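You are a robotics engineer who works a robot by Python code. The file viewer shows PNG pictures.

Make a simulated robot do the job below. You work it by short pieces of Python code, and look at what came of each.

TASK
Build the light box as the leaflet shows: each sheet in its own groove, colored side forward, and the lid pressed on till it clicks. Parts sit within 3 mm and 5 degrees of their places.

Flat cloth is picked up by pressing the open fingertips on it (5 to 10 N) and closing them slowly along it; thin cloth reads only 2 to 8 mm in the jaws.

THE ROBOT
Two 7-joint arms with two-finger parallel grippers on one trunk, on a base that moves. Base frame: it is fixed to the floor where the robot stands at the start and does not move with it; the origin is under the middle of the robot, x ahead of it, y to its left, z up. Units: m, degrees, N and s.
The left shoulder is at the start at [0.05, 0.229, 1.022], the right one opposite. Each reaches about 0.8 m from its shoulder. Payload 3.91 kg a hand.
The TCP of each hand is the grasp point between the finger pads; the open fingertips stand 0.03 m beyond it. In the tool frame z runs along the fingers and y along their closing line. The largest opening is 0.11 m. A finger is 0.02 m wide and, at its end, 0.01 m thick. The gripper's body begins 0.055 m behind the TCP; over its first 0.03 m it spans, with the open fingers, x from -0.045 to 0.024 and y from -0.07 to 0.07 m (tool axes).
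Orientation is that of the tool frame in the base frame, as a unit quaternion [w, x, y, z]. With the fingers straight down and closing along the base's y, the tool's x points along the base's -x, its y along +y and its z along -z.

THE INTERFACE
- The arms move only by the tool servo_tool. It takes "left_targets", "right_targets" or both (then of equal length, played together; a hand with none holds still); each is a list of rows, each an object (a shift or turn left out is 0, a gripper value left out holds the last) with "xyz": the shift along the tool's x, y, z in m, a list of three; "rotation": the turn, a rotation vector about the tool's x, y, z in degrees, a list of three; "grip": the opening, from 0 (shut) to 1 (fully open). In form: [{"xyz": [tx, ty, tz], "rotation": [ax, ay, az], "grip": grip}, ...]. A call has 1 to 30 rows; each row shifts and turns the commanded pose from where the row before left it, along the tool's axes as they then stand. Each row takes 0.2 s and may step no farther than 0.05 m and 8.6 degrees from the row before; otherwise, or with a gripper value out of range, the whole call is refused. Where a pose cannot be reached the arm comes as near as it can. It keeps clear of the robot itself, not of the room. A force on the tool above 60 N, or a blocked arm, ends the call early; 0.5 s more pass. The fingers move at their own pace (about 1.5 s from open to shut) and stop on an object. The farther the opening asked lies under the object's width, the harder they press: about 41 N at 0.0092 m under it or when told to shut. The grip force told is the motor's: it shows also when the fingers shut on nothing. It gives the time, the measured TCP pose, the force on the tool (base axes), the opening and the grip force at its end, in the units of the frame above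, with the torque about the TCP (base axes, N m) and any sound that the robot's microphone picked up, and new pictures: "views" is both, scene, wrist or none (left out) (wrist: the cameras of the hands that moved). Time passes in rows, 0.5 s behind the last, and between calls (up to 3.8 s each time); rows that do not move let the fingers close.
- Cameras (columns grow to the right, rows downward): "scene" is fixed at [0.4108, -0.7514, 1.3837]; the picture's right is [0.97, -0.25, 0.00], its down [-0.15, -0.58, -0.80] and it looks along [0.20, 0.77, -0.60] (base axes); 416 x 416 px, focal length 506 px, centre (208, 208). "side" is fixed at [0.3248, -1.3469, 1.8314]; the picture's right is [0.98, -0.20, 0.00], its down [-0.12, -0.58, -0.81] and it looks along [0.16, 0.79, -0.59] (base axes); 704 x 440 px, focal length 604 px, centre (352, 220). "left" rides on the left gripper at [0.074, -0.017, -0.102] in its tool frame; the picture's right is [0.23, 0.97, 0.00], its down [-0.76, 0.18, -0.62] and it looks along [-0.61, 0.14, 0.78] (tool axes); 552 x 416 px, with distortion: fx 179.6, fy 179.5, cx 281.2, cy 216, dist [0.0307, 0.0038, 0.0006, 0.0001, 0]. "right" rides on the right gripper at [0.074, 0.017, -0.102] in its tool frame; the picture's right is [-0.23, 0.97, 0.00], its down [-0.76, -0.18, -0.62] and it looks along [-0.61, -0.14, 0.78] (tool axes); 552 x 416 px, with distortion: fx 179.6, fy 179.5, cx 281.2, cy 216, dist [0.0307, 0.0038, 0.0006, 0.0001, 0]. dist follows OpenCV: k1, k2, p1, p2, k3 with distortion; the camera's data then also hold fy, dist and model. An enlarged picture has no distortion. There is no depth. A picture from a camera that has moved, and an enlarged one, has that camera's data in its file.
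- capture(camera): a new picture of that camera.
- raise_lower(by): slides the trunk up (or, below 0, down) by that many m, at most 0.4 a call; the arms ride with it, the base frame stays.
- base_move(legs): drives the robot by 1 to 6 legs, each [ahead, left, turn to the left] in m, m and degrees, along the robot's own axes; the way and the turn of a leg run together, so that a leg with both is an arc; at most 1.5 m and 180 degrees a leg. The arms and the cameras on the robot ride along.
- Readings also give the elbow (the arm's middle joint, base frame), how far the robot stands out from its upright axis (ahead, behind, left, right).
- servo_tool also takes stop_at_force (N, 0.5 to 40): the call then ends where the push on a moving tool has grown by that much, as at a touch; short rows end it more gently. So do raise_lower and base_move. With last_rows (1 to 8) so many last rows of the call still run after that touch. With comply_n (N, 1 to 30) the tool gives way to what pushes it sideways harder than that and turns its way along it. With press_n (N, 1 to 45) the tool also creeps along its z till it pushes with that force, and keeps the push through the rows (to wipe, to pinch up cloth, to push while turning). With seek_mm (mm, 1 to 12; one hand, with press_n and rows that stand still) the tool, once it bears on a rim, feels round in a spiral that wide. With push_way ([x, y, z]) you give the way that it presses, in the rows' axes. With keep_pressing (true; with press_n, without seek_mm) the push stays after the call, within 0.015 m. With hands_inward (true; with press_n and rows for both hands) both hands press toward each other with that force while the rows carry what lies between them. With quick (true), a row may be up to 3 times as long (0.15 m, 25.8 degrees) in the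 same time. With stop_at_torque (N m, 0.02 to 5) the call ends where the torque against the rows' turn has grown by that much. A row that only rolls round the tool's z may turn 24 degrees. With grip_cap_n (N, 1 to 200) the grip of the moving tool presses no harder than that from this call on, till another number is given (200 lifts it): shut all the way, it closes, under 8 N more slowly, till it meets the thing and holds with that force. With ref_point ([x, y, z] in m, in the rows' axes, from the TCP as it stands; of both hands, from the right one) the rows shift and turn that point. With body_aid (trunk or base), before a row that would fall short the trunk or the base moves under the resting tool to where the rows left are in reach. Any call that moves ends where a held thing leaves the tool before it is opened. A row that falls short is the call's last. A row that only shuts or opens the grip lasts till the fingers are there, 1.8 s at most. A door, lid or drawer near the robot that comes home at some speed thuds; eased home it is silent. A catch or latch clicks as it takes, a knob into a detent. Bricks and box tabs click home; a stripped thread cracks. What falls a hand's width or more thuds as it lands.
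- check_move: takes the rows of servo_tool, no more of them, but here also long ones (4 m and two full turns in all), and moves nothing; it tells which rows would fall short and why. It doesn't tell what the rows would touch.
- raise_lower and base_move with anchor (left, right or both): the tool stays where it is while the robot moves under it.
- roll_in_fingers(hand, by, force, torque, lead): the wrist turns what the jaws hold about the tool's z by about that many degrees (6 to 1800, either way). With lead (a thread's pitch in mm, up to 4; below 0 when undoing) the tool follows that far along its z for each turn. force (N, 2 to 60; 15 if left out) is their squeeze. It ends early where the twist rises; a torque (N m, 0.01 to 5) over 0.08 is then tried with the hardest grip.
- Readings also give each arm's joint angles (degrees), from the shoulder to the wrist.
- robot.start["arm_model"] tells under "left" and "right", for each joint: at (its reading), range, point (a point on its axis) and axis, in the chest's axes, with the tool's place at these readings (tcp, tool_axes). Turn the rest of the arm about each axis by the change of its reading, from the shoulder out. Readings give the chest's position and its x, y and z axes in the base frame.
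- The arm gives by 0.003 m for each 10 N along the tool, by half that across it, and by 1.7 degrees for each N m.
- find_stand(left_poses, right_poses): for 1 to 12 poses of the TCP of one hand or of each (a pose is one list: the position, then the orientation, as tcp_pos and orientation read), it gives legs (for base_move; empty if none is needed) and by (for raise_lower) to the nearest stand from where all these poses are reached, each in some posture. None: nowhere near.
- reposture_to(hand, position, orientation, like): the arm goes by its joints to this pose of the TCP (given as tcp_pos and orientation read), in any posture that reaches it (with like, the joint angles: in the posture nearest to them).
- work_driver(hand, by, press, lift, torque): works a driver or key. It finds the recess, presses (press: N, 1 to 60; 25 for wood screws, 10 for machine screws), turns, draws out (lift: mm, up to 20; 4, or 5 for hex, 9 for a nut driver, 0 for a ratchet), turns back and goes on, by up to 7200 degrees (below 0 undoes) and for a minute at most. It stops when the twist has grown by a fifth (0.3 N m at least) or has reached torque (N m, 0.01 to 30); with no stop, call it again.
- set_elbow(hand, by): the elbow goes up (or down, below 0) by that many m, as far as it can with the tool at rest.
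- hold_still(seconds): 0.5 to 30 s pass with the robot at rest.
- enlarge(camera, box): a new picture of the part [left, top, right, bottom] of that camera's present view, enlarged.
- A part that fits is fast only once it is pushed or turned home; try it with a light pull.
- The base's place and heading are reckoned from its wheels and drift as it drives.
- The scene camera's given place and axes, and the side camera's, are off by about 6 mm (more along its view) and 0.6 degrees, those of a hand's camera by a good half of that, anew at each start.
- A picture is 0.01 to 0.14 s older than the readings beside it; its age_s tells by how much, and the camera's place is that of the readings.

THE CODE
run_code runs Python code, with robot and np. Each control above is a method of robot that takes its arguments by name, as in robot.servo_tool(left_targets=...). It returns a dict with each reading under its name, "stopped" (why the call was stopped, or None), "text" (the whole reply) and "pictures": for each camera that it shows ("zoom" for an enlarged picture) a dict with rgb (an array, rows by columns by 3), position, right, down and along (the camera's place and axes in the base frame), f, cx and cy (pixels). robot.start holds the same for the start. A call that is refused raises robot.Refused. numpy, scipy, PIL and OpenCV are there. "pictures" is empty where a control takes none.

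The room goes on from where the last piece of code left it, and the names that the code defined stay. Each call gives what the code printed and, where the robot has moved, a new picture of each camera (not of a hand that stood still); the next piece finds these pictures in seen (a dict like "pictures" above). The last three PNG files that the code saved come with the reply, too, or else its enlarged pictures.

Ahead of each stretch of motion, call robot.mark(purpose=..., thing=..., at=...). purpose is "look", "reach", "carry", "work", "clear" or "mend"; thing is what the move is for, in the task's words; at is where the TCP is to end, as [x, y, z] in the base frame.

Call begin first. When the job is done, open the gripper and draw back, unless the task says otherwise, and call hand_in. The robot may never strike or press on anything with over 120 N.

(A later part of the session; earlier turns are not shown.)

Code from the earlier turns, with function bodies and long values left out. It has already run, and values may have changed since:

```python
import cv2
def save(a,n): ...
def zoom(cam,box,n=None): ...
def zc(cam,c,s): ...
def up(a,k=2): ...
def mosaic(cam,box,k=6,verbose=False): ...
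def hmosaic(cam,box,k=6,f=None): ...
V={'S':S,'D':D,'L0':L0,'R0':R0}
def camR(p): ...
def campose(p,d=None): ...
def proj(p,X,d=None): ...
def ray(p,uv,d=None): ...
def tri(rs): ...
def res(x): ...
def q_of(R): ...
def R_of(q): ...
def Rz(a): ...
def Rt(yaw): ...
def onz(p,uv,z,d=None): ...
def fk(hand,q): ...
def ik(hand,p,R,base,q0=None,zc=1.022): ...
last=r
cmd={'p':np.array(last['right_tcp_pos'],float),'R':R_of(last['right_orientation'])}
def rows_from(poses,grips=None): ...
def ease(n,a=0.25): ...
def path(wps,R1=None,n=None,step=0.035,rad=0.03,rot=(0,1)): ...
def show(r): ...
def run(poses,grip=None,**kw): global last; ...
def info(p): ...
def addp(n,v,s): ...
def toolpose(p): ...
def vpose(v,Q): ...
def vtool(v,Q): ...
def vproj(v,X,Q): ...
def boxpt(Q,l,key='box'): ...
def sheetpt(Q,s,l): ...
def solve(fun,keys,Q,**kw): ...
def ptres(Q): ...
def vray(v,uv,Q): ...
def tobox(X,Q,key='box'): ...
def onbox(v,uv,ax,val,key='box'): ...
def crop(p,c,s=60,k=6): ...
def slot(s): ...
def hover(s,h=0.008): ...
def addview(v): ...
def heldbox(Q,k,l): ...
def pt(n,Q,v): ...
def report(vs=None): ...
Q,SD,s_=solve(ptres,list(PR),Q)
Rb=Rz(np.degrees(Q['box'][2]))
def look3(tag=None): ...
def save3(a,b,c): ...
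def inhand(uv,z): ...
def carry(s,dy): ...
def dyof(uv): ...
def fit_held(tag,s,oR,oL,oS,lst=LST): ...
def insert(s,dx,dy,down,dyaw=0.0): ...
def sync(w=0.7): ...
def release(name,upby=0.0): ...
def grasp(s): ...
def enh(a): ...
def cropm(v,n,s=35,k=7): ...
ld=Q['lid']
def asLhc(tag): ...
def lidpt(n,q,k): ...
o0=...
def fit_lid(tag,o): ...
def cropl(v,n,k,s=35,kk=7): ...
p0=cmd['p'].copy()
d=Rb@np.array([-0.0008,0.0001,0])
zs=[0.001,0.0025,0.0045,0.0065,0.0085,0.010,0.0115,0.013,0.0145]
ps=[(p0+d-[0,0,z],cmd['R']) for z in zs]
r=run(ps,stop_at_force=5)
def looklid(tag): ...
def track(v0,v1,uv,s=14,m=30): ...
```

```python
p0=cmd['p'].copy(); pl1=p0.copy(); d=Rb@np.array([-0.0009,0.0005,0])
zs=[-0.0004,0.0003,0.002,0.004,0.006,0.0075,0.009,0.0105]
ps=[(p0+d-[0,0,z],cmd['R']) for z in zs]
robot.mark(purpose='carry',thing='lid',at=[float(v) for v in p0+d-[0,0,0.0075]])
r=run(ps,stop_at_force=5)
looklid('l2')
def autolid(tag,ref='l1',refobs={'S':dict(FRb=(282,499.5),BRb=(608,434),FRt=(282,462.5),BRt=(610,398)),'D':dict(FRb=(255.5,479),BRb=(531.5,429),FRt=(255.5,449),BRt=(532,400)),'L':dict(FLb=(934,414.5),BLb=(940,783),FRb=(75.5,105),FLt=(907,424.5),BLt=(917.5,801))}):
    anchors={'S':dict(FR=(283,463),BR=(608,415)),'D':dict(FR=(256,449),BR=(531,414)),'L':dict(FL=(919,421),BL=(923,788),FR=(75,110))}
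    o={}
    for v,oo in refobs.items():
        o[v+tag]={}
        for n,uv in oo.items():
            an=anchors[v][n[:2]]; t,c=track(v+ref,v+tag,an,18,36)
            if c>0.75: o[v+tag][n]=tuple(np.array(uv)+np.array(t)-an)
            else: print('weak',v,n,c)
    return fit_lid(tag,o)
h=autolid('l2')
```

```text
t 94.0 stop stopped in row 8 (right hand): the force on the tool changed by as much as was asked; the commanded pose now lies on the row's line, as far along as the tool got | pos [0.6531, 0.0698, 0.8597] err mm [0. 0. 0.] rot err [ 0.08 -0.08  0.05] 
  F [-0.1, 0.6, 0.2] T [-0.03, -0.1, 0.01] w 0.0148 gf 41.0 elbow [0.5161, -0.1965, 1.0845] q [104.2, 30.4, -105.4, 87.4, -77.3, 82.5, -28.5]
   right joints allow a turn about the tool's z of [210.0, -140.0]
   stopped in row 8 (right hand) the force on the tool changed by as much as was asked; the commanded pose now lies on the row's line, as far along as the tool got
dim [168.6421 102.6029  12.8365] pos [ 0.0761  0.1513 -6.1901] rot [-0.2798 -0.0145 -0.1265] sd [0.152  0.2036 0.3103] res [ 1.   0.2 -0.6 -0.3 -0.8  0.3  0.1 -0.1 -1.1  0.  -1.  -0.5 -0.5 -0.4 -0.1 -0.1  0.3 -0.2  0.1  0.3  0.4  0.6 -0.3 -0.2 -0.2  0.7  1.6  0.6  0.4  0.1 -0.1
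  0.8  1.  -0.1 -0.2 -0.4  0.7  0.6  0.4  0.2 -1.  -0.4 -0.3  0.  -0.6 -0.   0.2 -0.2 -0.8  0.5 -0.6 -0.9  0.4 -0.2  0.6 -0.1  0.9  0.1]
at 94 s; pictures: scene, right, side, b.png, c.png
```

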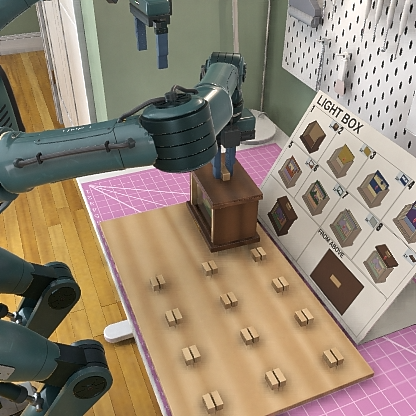

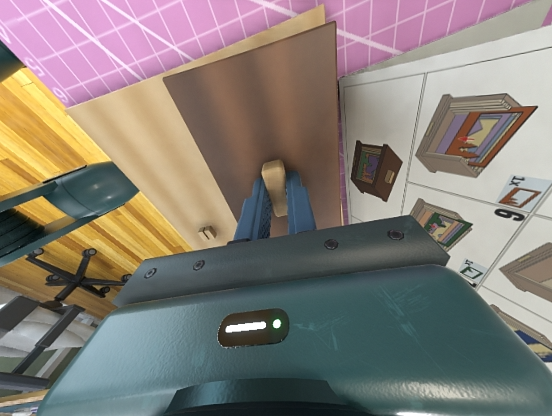

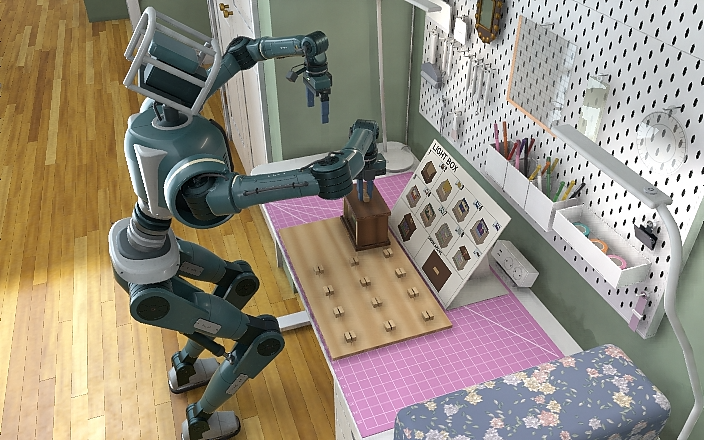

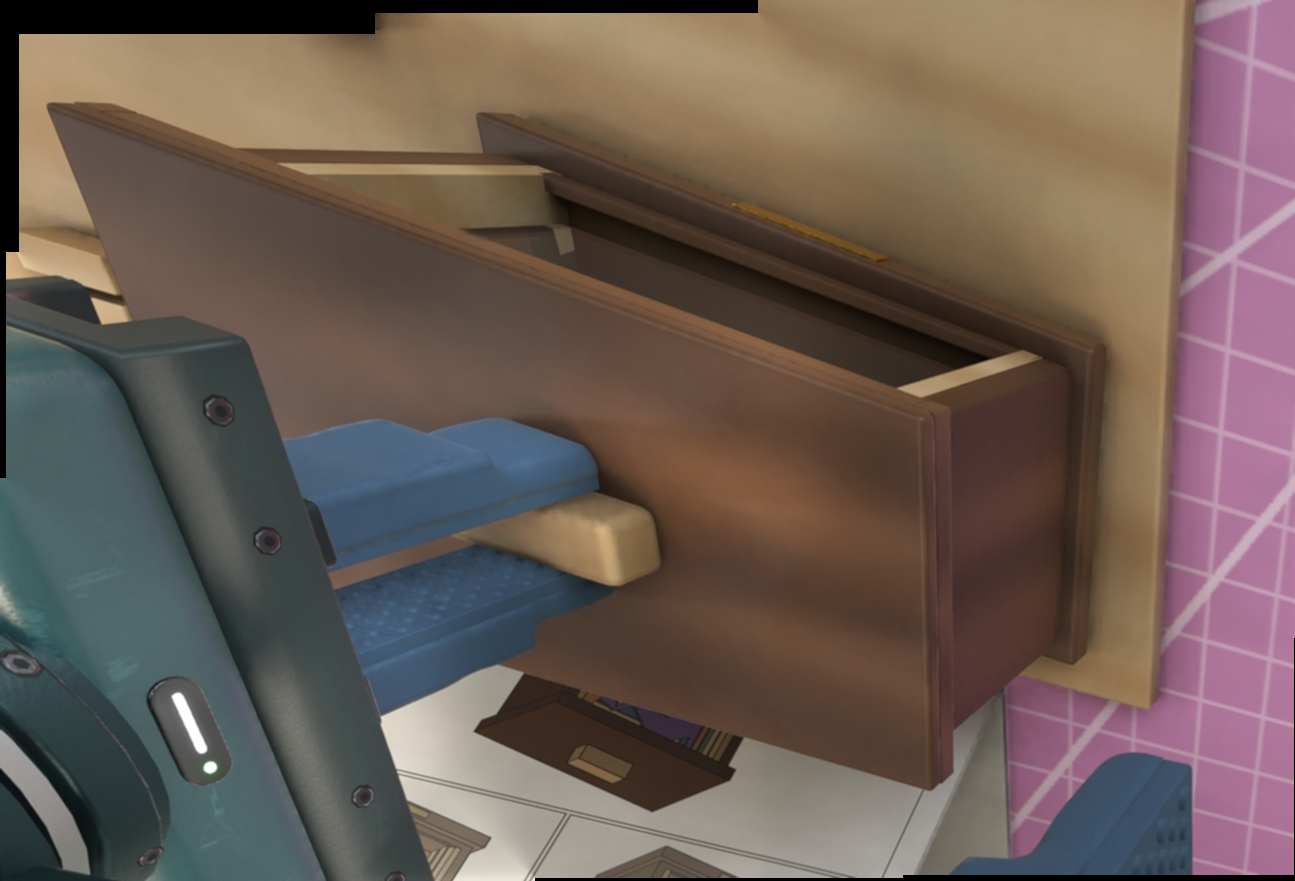

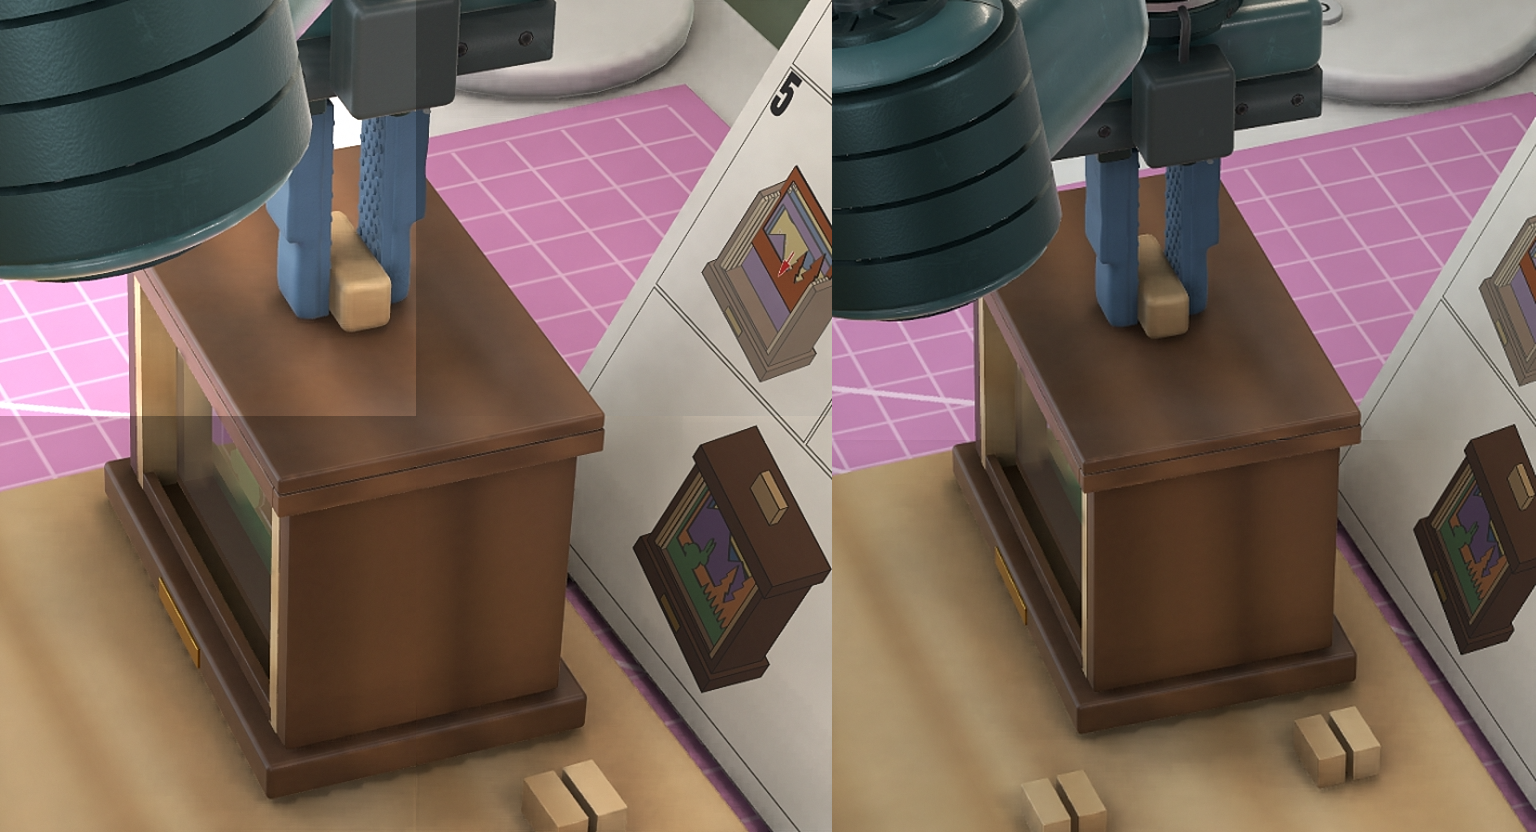

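```python
robot.mark(purpose='work',thing='lid',at=[float(v) for v in cmd['p']-[0,0,0.001]])
r=run([(cmd['p'],cmd['R'])]*7,press_n=20); print(r['text'][-700:])
looklid('l3'); h=autolid('l3')
```

```text
t 95.5 stop None | pos [0.6522, 0.069, 0.8582] err mm [-0.9 -0.8 -1.5] rot err [ 0.08 -0.08 -0.11] 
  F [-2.2, -4.0, 16.8] T [-0.16, 0.12, 0.05] w 0.0148 gf 40.7 elbow [0.5159, -0.1968, 1.0824] q [103.9, 30.3, -105.4, 87.2, -77.5, 82.4, -28.6]
   left_mean force [0.25, -0.07, 0.12]
   right_mean force [-0.95, -2.65, 15.24]
   right joints allow a turn about the tool's z of [210.0, -140.0]
   heard snap
ight_tcp_pos: [0.6522, 0.069, 0.8582]
right_orientation: [0.0, 0.676, 0.737, 0.001]
right_wrist_force: [-2.2, -4.0, 16.8]
right_mean force: [-0.95, -2.65, 15.24]
right_ft_torque: [-0.16, 0.12, 0.05]
right_gripper_width: 0.0148
right_gripper_force: 40.7
right_joint angles: [103.9, 30.3, -105.4, 87.2, -77.5, 82.4, -28.6]
right_elbow: [0.5159, -0.1968, 1.0824]
right joints allow a turn about the tool's z of: [210.0, -140.0]
trunk travel left (down, up): [-0.242, 0.261]
robot x, y, heading: [0.1256, 0.0993, 12.0]
stands out: [0.567, 0.295, 0.425, 0.438]
chest position: [0.1235, 0.0973, 1.0218]
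chest axes: [[0.9781, 0.2084, 0.0016], [-0.2084, 0.9781, -0.0001], [-0.0016, -0.0003, 1.0]]
heard: snap
dim [169.0822 102.4115  12.6437] pos [ 0.4458 -0.2284 -7.312 ] rot [-0.4807  0.0664 -0.3307] sd [0.1636 0.2485 0.3535] res [ 1.4  0.2 -0.7 -0.1 -0.7  0.  -0.1 -0.2 -0.8 -0.1 -1.1 -0.5 -0.4 -0.6 -0.3 -0.2  0.6 -0.   0.4  0.2  0.1  0.5 -0.4 -0.1  0.1  0.9  1.4  1.5  0.9  0.1  0.3
  0.8  1.6 -1.4  0.5 -0.6  1.   0.2  0.7  0.3 -0.4 -1.1  0.3  0.  -0.2 -0.1  0.4  0.  -1.2  0.4 -1.3 -1.6  2.1 -2.9  0.9 -0.1  0.8 -0.4]
at 96 s; pictures: scene, side, b.png, c.png
```

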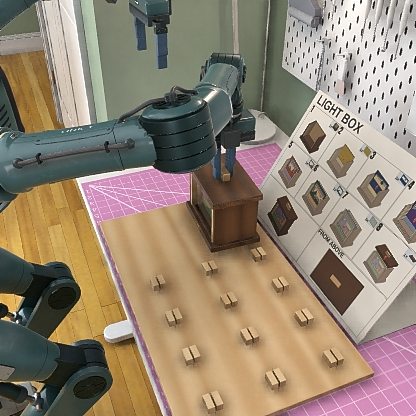

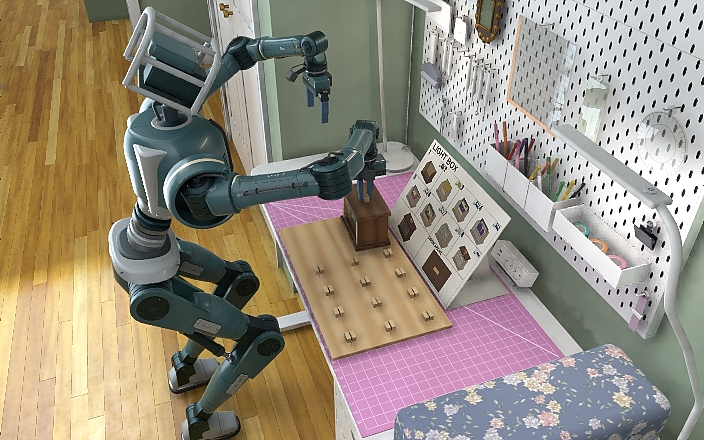

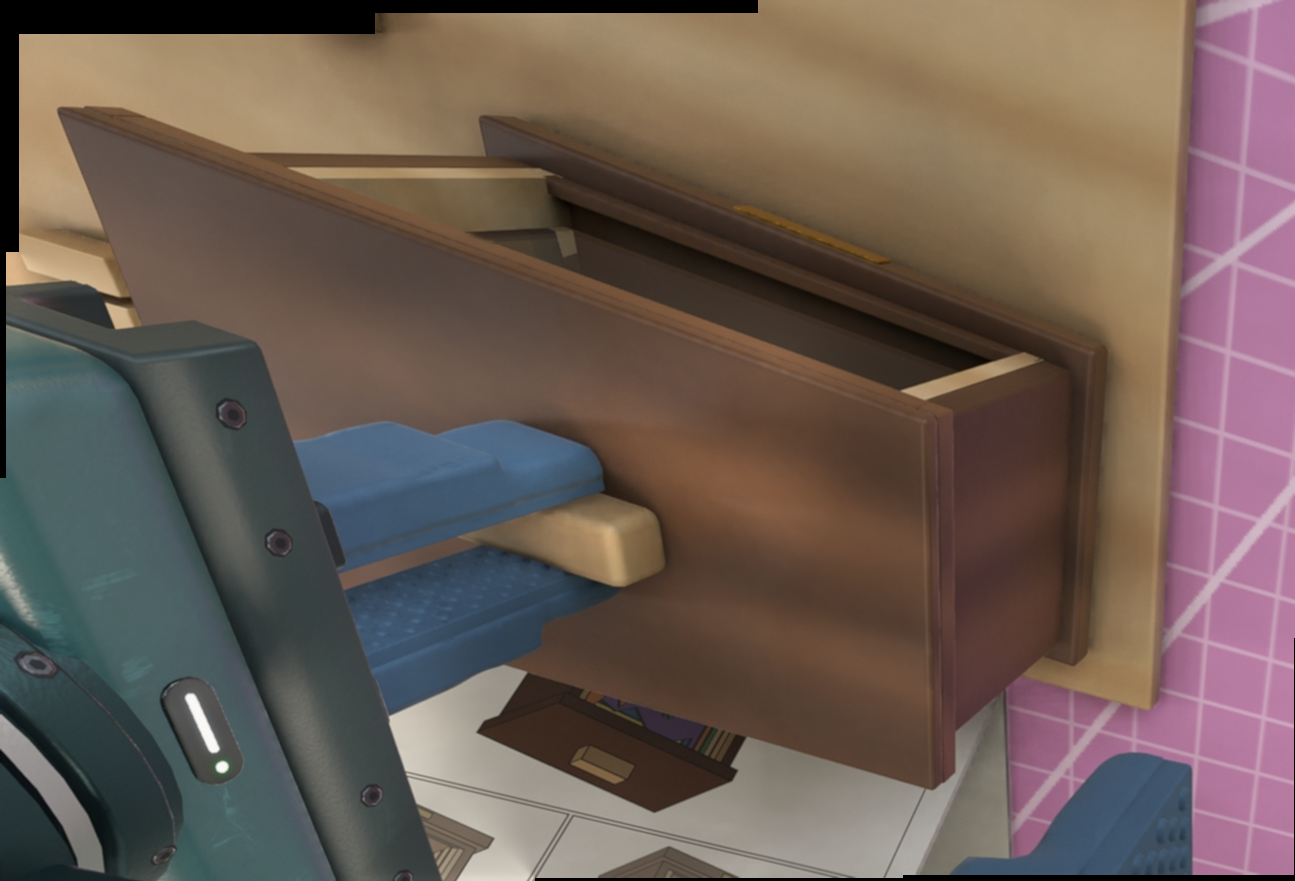

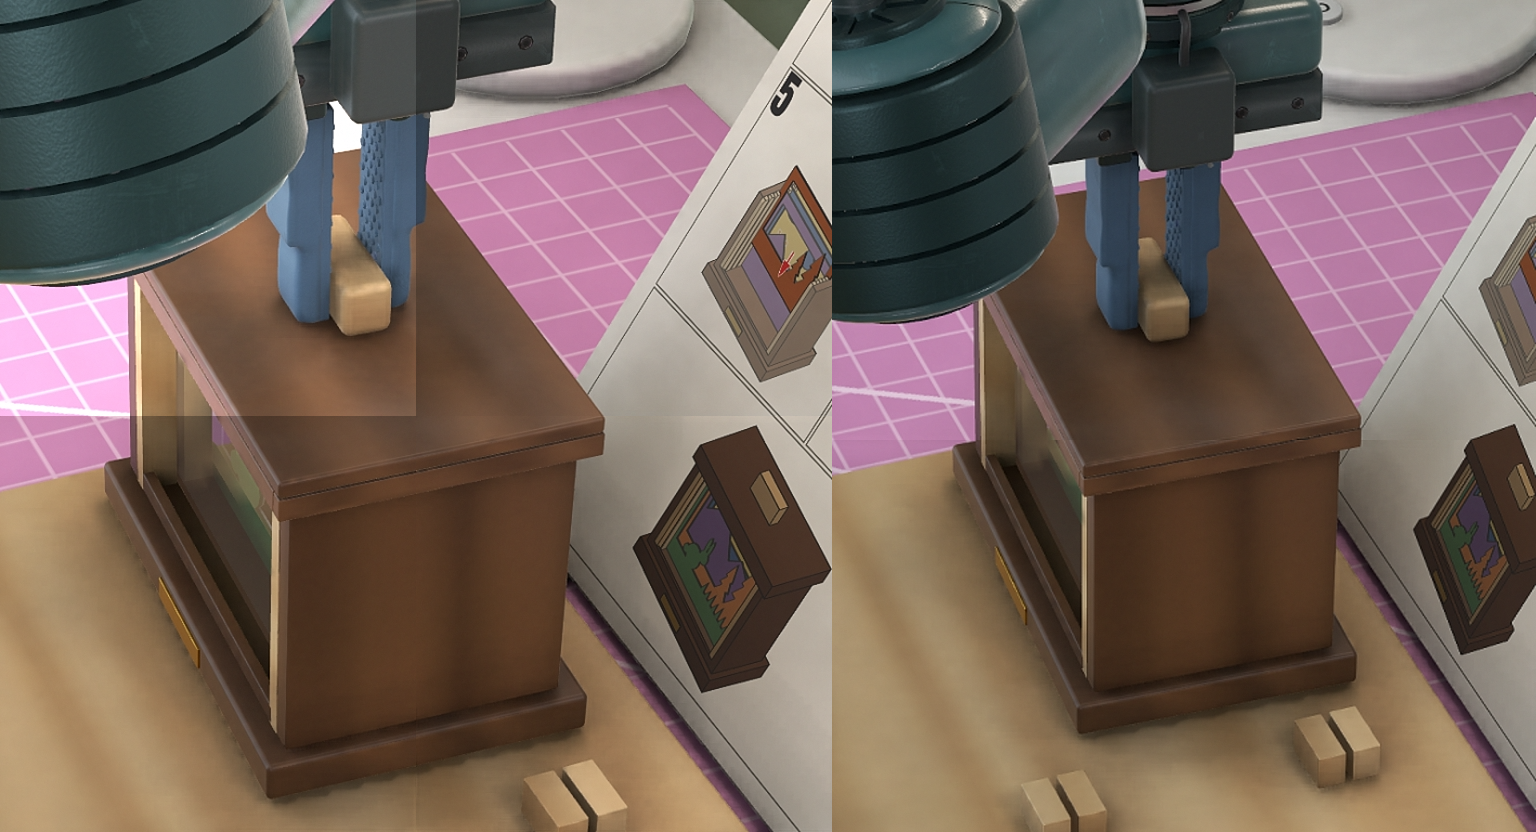

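```python
cmd['p']=np.array(last['right_tcp_pos'],float)
p=cmd['p']+[0,0,0.0015]
robot.mark(purpose='work',thing='lid',at=[float(v) for v in p])
r=run([(cmd['p']+[0,0,0.0008],cmd['R'])]+[(p,cmd['R'])]*4)
looklid('l4')
for v,pts_ in (('S',[(278,490),(603,430),(362,315),(310,310),(270,780),(582,710)]),('D',[(252,470),(527,430),(247,720)])):
    print(v,[np.round(np.array(track(v+'l3',v+'l4',p_,18)[0])-p_,1) for p_ in pts_])
```

```text
t 96.6 stop None | pos [0.6522, 0.0691, 0.8582] err mm [ 0.   0.1 -1.5] rot err [ 0.08 -0.08 -0.11] 
  F [-1.8, -3.9, 15.4] T [-0.08, 0.06, 0.0] w 0.0148 gf 40.6 elbow [0.5159, -0.1968, 1.0824] q [103.8, 30.3, -105.3, 87.1, -77.6, 82.5, -28.6]
   left_mean force [-0.05, -0.18, -0.39]
   right_mean force [-1.35, -4.64, 15.14]
   right joints allow a turn about the tool's z of [210.0, -140.0]
S [array([ 0.1, -0.3]), array([ 0. , -0.2]), array([0.4, 0. ]), array([ 0.1, -0.1]), array([ 0. , -0.2]), array([-0. , -0.2])]
D [array([ 0. , -0.1]), array([-0. , -0.1]), array([-0. , -0.1])]
at 97 s; pictures: scene, side, b.png, c.png
```

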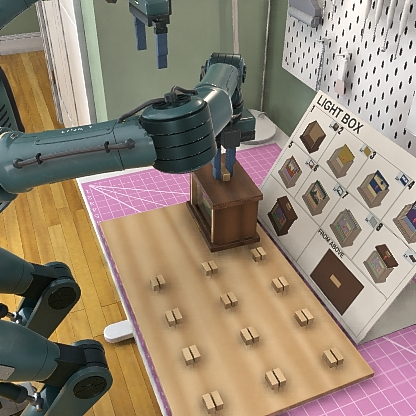

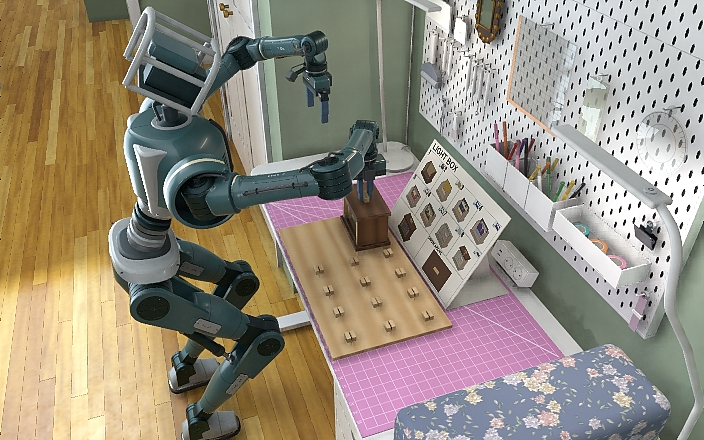

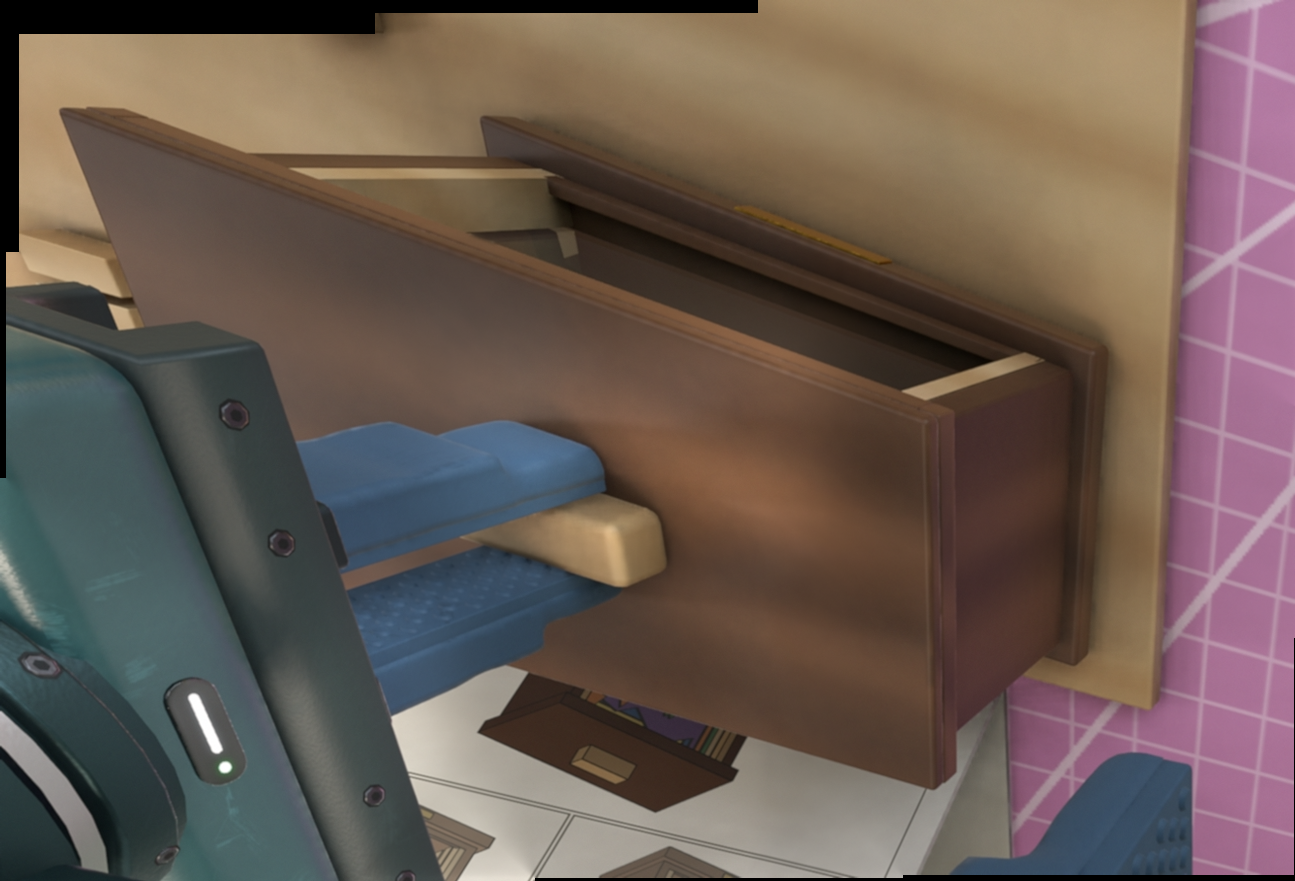

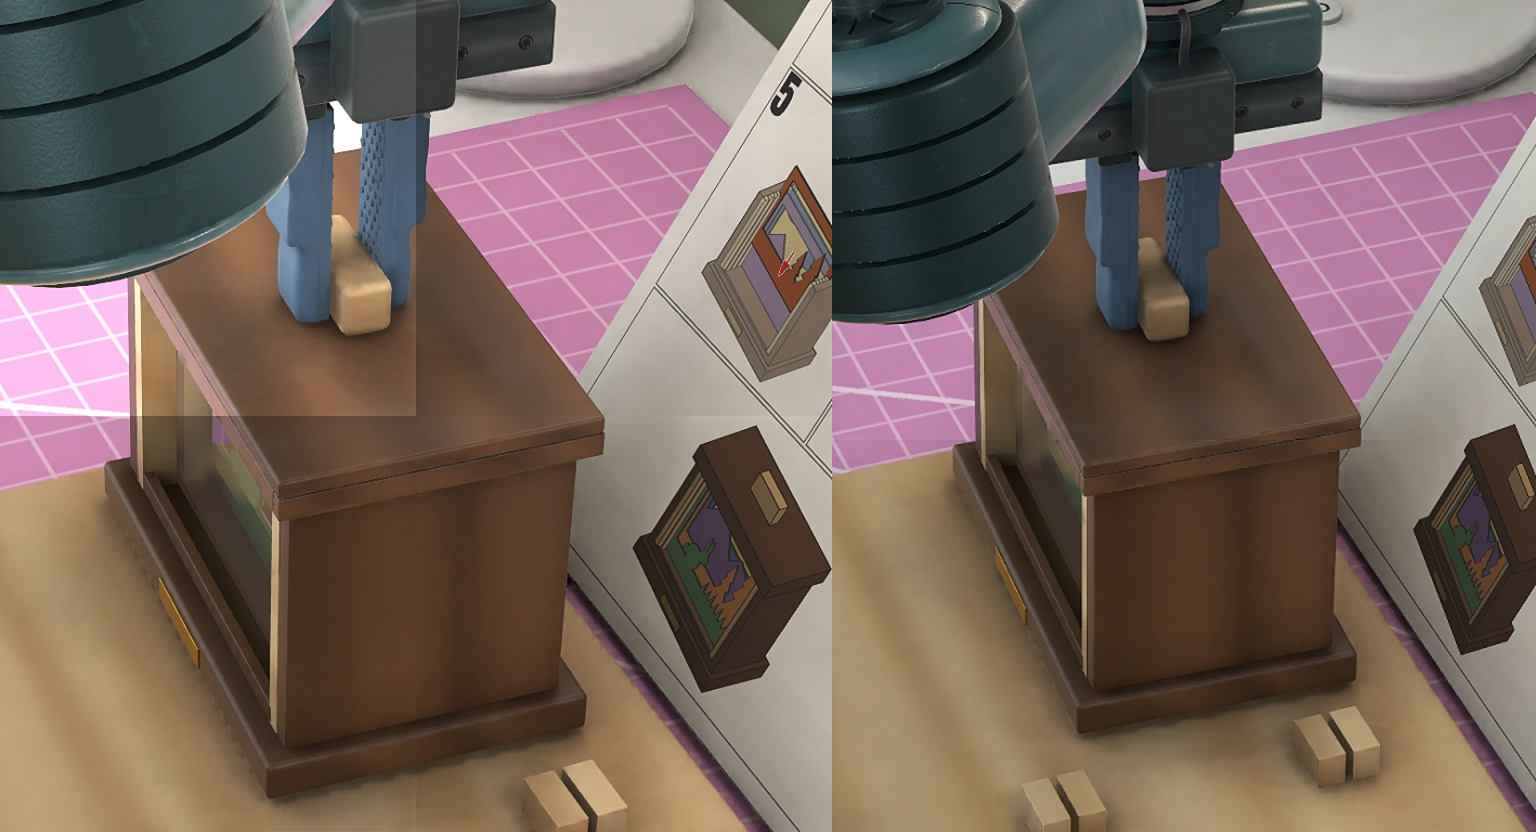

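```python
p0=cmd['p'].copy()
zs=[0.0015,0.003,0.0042,0.0052,0.006]
robot.mark(purpose='work',thing='lid',at=[0.6522,0.0691,0.859])
ps=[(p0+[0,0,z],cmd['R']) for z in zs]
r=run(ps+[ps[-1]]*3)
looklid('l5')
for v,pts_ in (('S',[(278,490),(603,430),(362,315),(310,310),(270,780),(582,710)]),('D',[(252,470),(527,430),(247,720)])):
    print(v,[np.round(np.array(track(v+'l3',v+'l5',p_,18)[0])-p_,1) for p_ in pts_])
```

```text
t 98.3 stop None | pos [0.6522, 0.0691, 0.8582] err mm [ 0.   0.1 -7.5] rot err [ 0.08 -0.08 -0.11] 
  F [1.7, -0.1, 3.7] T [-0.07, -0.01, -0.01] w 0.0148 gf 41.2 elbow [0.5147, -0.1986, 1.0805] q [103.9, 30.5, -105.3, 87.5, -77.6, 82.5, -28.4]
   left_mean force [0.19, 0.13, 0.18]
   right_mean force [1.9, -0.28, 3.49]
   right joints allow a turn about the tool's z of [210.0, -140.0]
S [array([-0.1, -0.1]), array([-0.1, -0.2]), array([0. , 0.2]), array([-0.1, -0.2]), array([-0.1, -0.2]), array([-0.1, -0.4])]
D [array([-0.1, -0.1]), array([-0.1, -0.2]), array([-0.2, -0.2])]
at 98 s; pictures: scene, side, b.png, c.png
```

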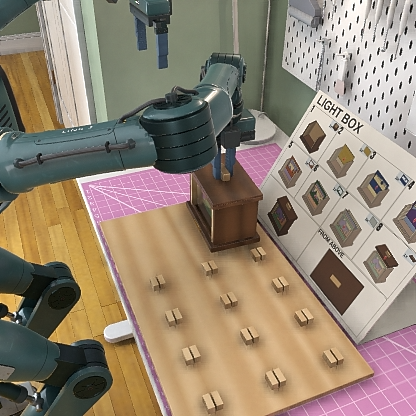

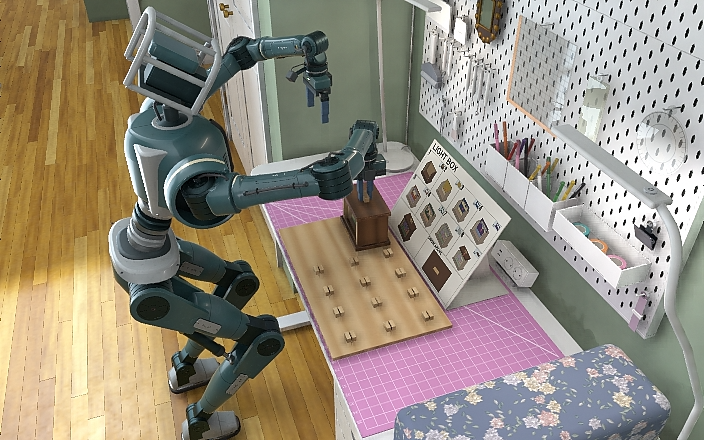

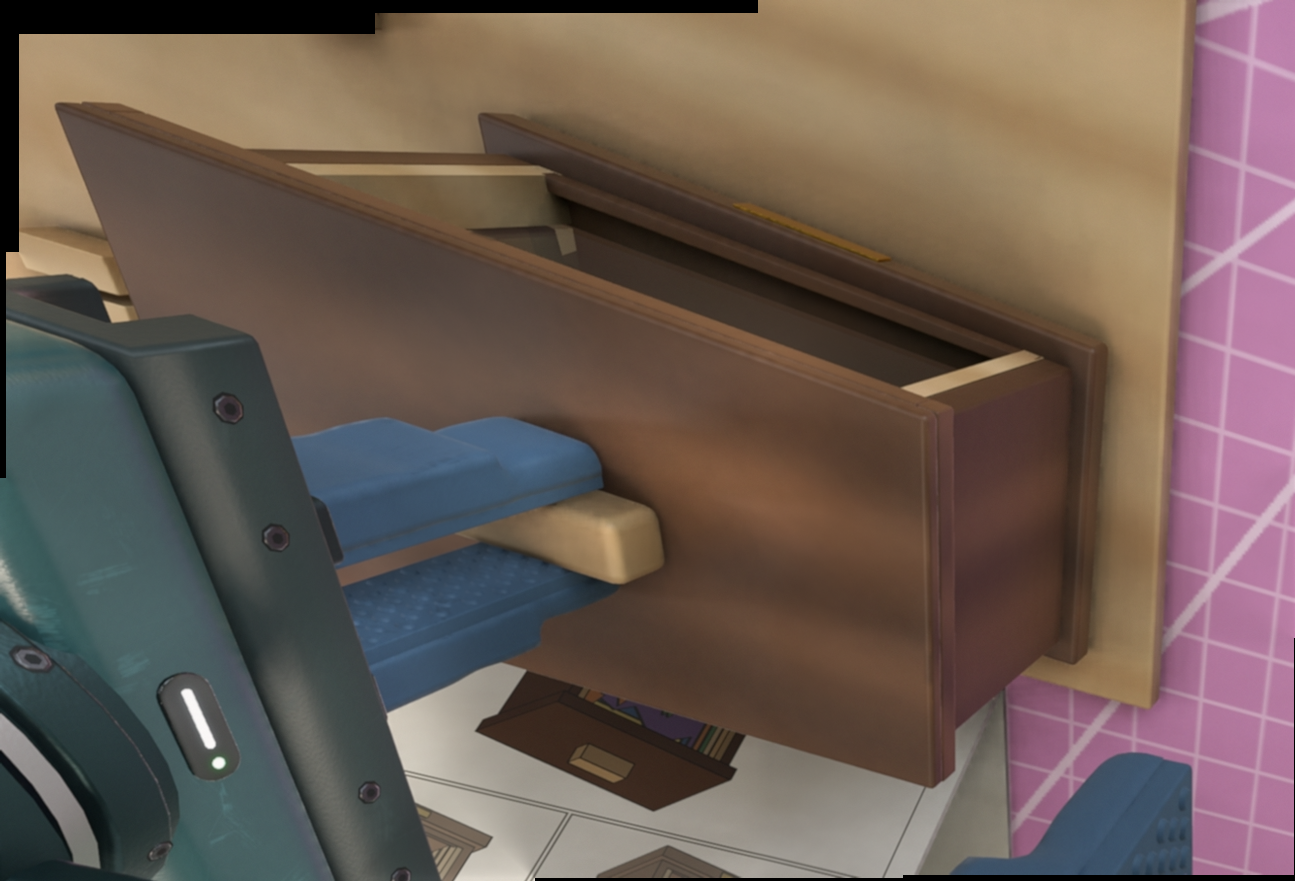

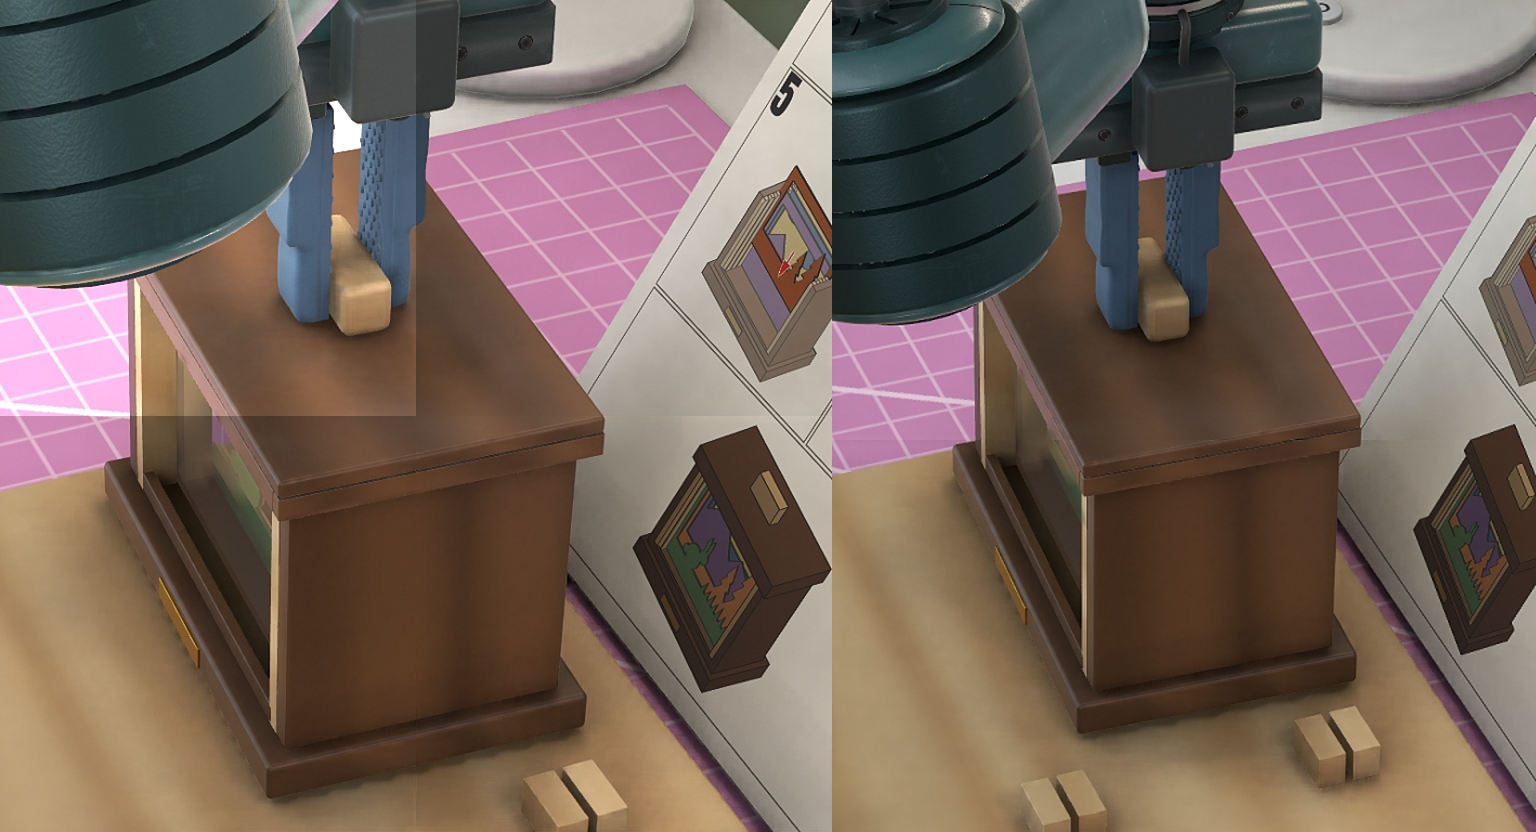

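```python
p0=cmd['p'].copy()
robot.mark(purpose='work',thing='lid',at=[0.6522,0.0691,0.859])
ps=[(p0+[0,0,z],cmd['R']) for z in (0.0017,0.0033)]
r=run(ps+[ps[-1]]*3)
looklid('l6')
for v,pts_ in (('S',[(278,490),(603,430),(362,315),(310,310),(270,780),(582,710)]),('D',[(252,470),(527,430),(247,720)])):
    print(v,[np.round(np.array(track(v+'l3',v+'l6',p_,18)[0])-p_,1) for p_ in pts_])
```

```text
t 99.4 stop None | pos [0.6521, 0.0691, 0.8582] err mm [ -0.1   0.1 -10.8] rot err [ 0.08 -0.08  0.05] 
  F [2.4, -0.9, -2.3] T [-0.03, -0.08, 0.03] w 0.0148 gf 41.6 elbow [0.5168, -0.1925, 1.0832] q [104.0, 30.5, -105.3, 87.6, -77.6, 82.5, -28.3]
   left_mean force [0.29, -0.46, 0.25]
   right_mean force [2.44, 0.47, -1.57]
   right joints allow a turn about the tool's z of [210.0, -140.0]
S [array([-0.2, -0.1]), array([-0.3, -0.2]), array([-0.4,  0.1]), array([-0.3, -0.1]), array([-0.2, -0.2]), array([-0.3, -0.4])]
D [array([-0.3, -0. ]), array([-0.2, -0.2]), array([-0.2, -0.1])]
at 99 s; pictures: scene, side, b.png, c.png
```

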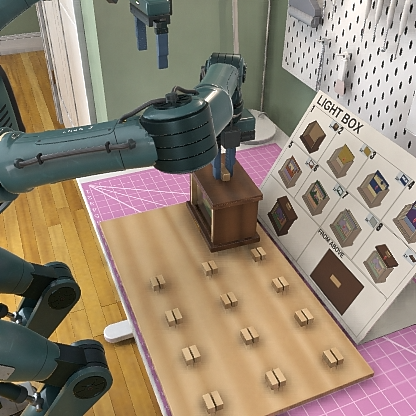

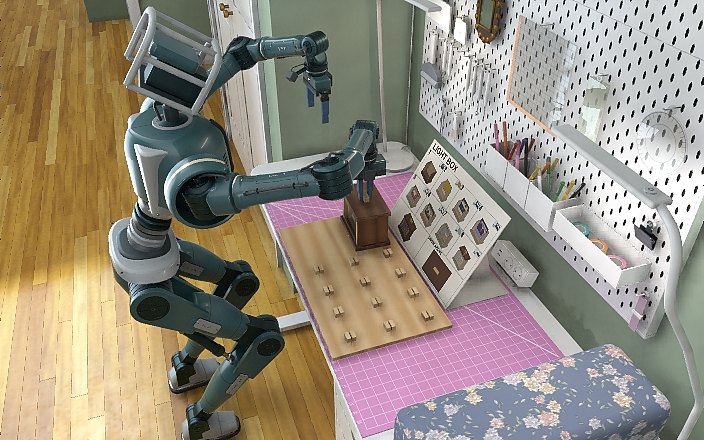

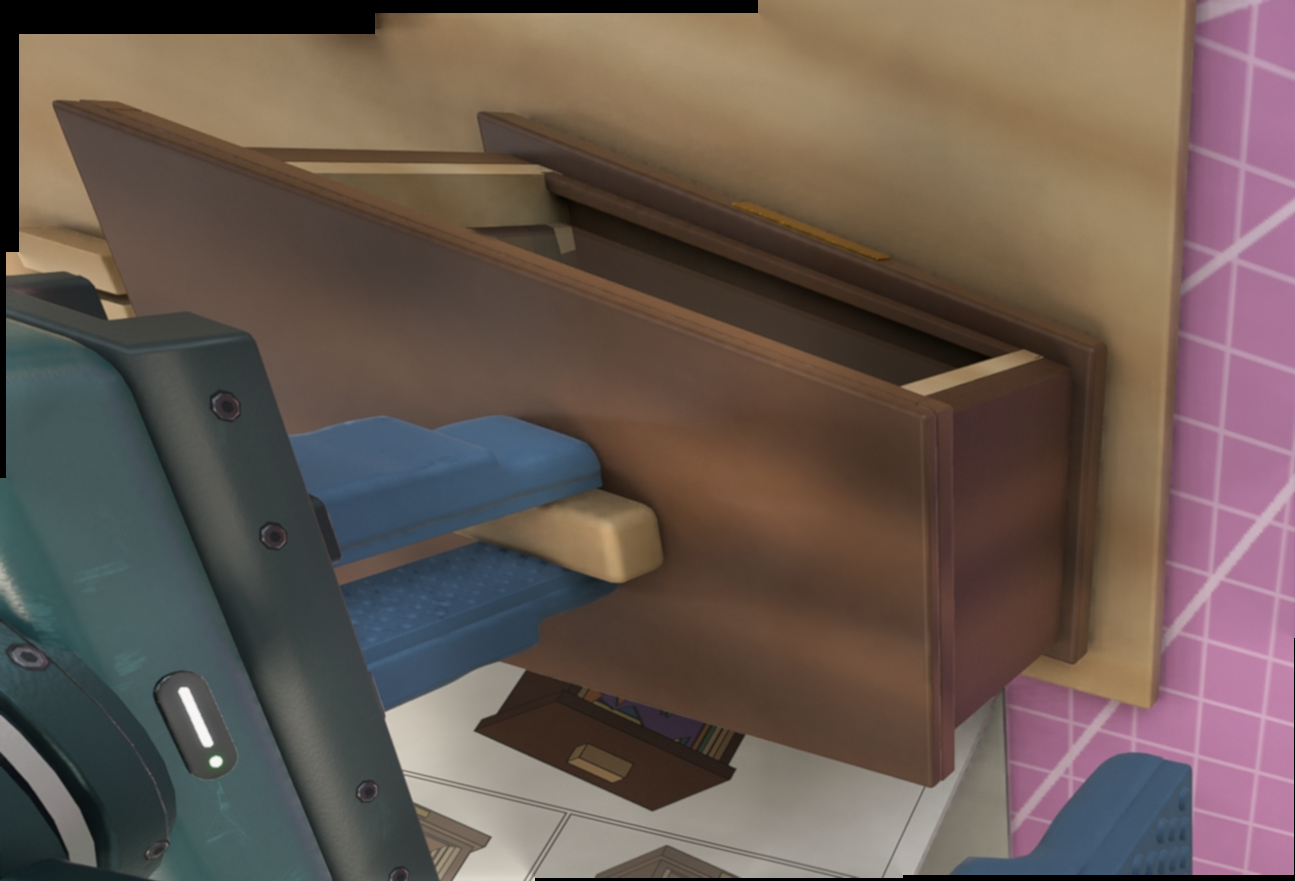

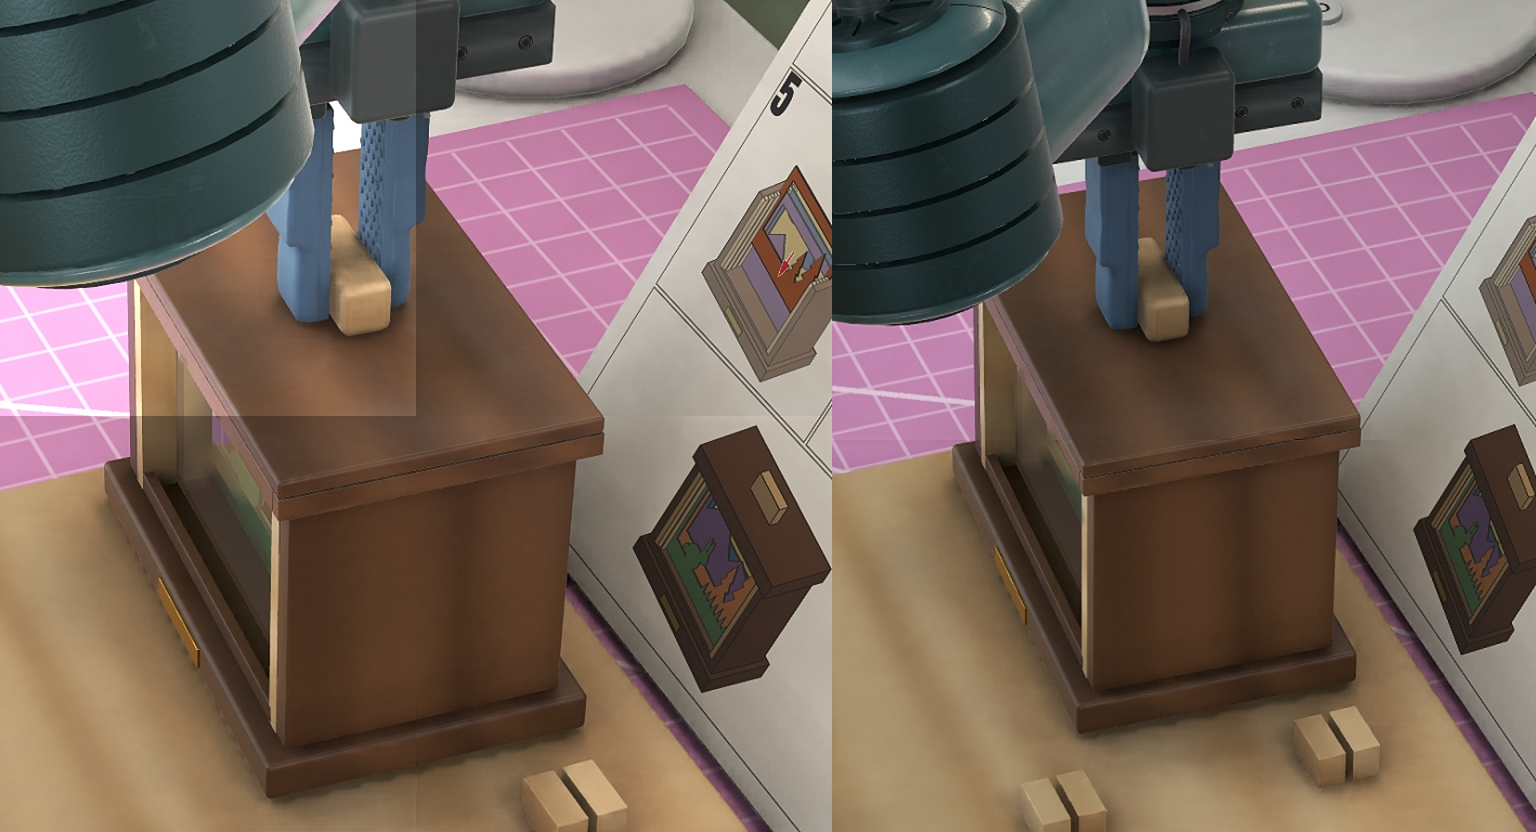

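```python
cmd['p']=np.array(last['right_tcp_pos'],float)+[0,0,0.001]
p0=cmd['p'].copy(); tgt=[0.57,-0.05,0.99]
robot.mark(purpose='clear',thing='lid',at=tgt)
ps=[(p0,cmd['R'])]+path([[p0[0],p0[1],0.93],tgt],step=0.035,rad=0.03)
print(robot.check_move(right_targets=rows_from(ps))['text'])
r=run(ps,grip=[0.35,None,None,1.0]+[None]*(len(ps)-4))
looklid('l7'); h=autolid('l7')
a=hmosaic('right',[250,0,552,230],4); save(a['rgb'],'a.png')
```

```text
every row is in reach
t 102.2 stop None | pos [0.5675, -0.0498, 0.9912] err mm [-2.5  0.2  1.2] rot err [ 0.08 -0.08  0.05] 
  F [-0.4, 0.7, -0.9] T [0.01, -0.02, -0.02] w 0.11 gf 0.1 elbow [0.439, -0.3139, 1.1223] q [121.3, 54.3, -98.7, 109.3, -67.3, 99.8, -27.5]
   right joints allow a turn about the tool's z of [210.0, -150.0]
dim [168.8991 102.5962  12.7434] pos [ 0.0642 -0.312  -7.4296] rot [-0.5982  0.0708 -0.2892] sd [0.1559 0.219  0.3402] res [ 1.1  0.3 -0.5 -0.2 -0.8  0.2  0.  -0.2 -1.1  0.  -0.9 -0.5 -0.5 -0.5 -0.2 -0.2  0.4 -0.2  0.3  0.3  0.3  0.6 -0.4 -0.2 -0.1  0.9  1.6  1.1  0.7  0.2  0.1
  0.8  0.9 -0.4  0.  -0.7  0.7  0.5  0.5  0.1 -1.1 -0.6 -0.1  0.1 -0.6 -0.   0.3 -0.1 -1.2  0.6 -1.  -1.5  0.8 -0.3  0.8 -0.   0.9 -0.3]
at 102 s; pictures: scene, right, side, b.png, c.png, a.png
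```

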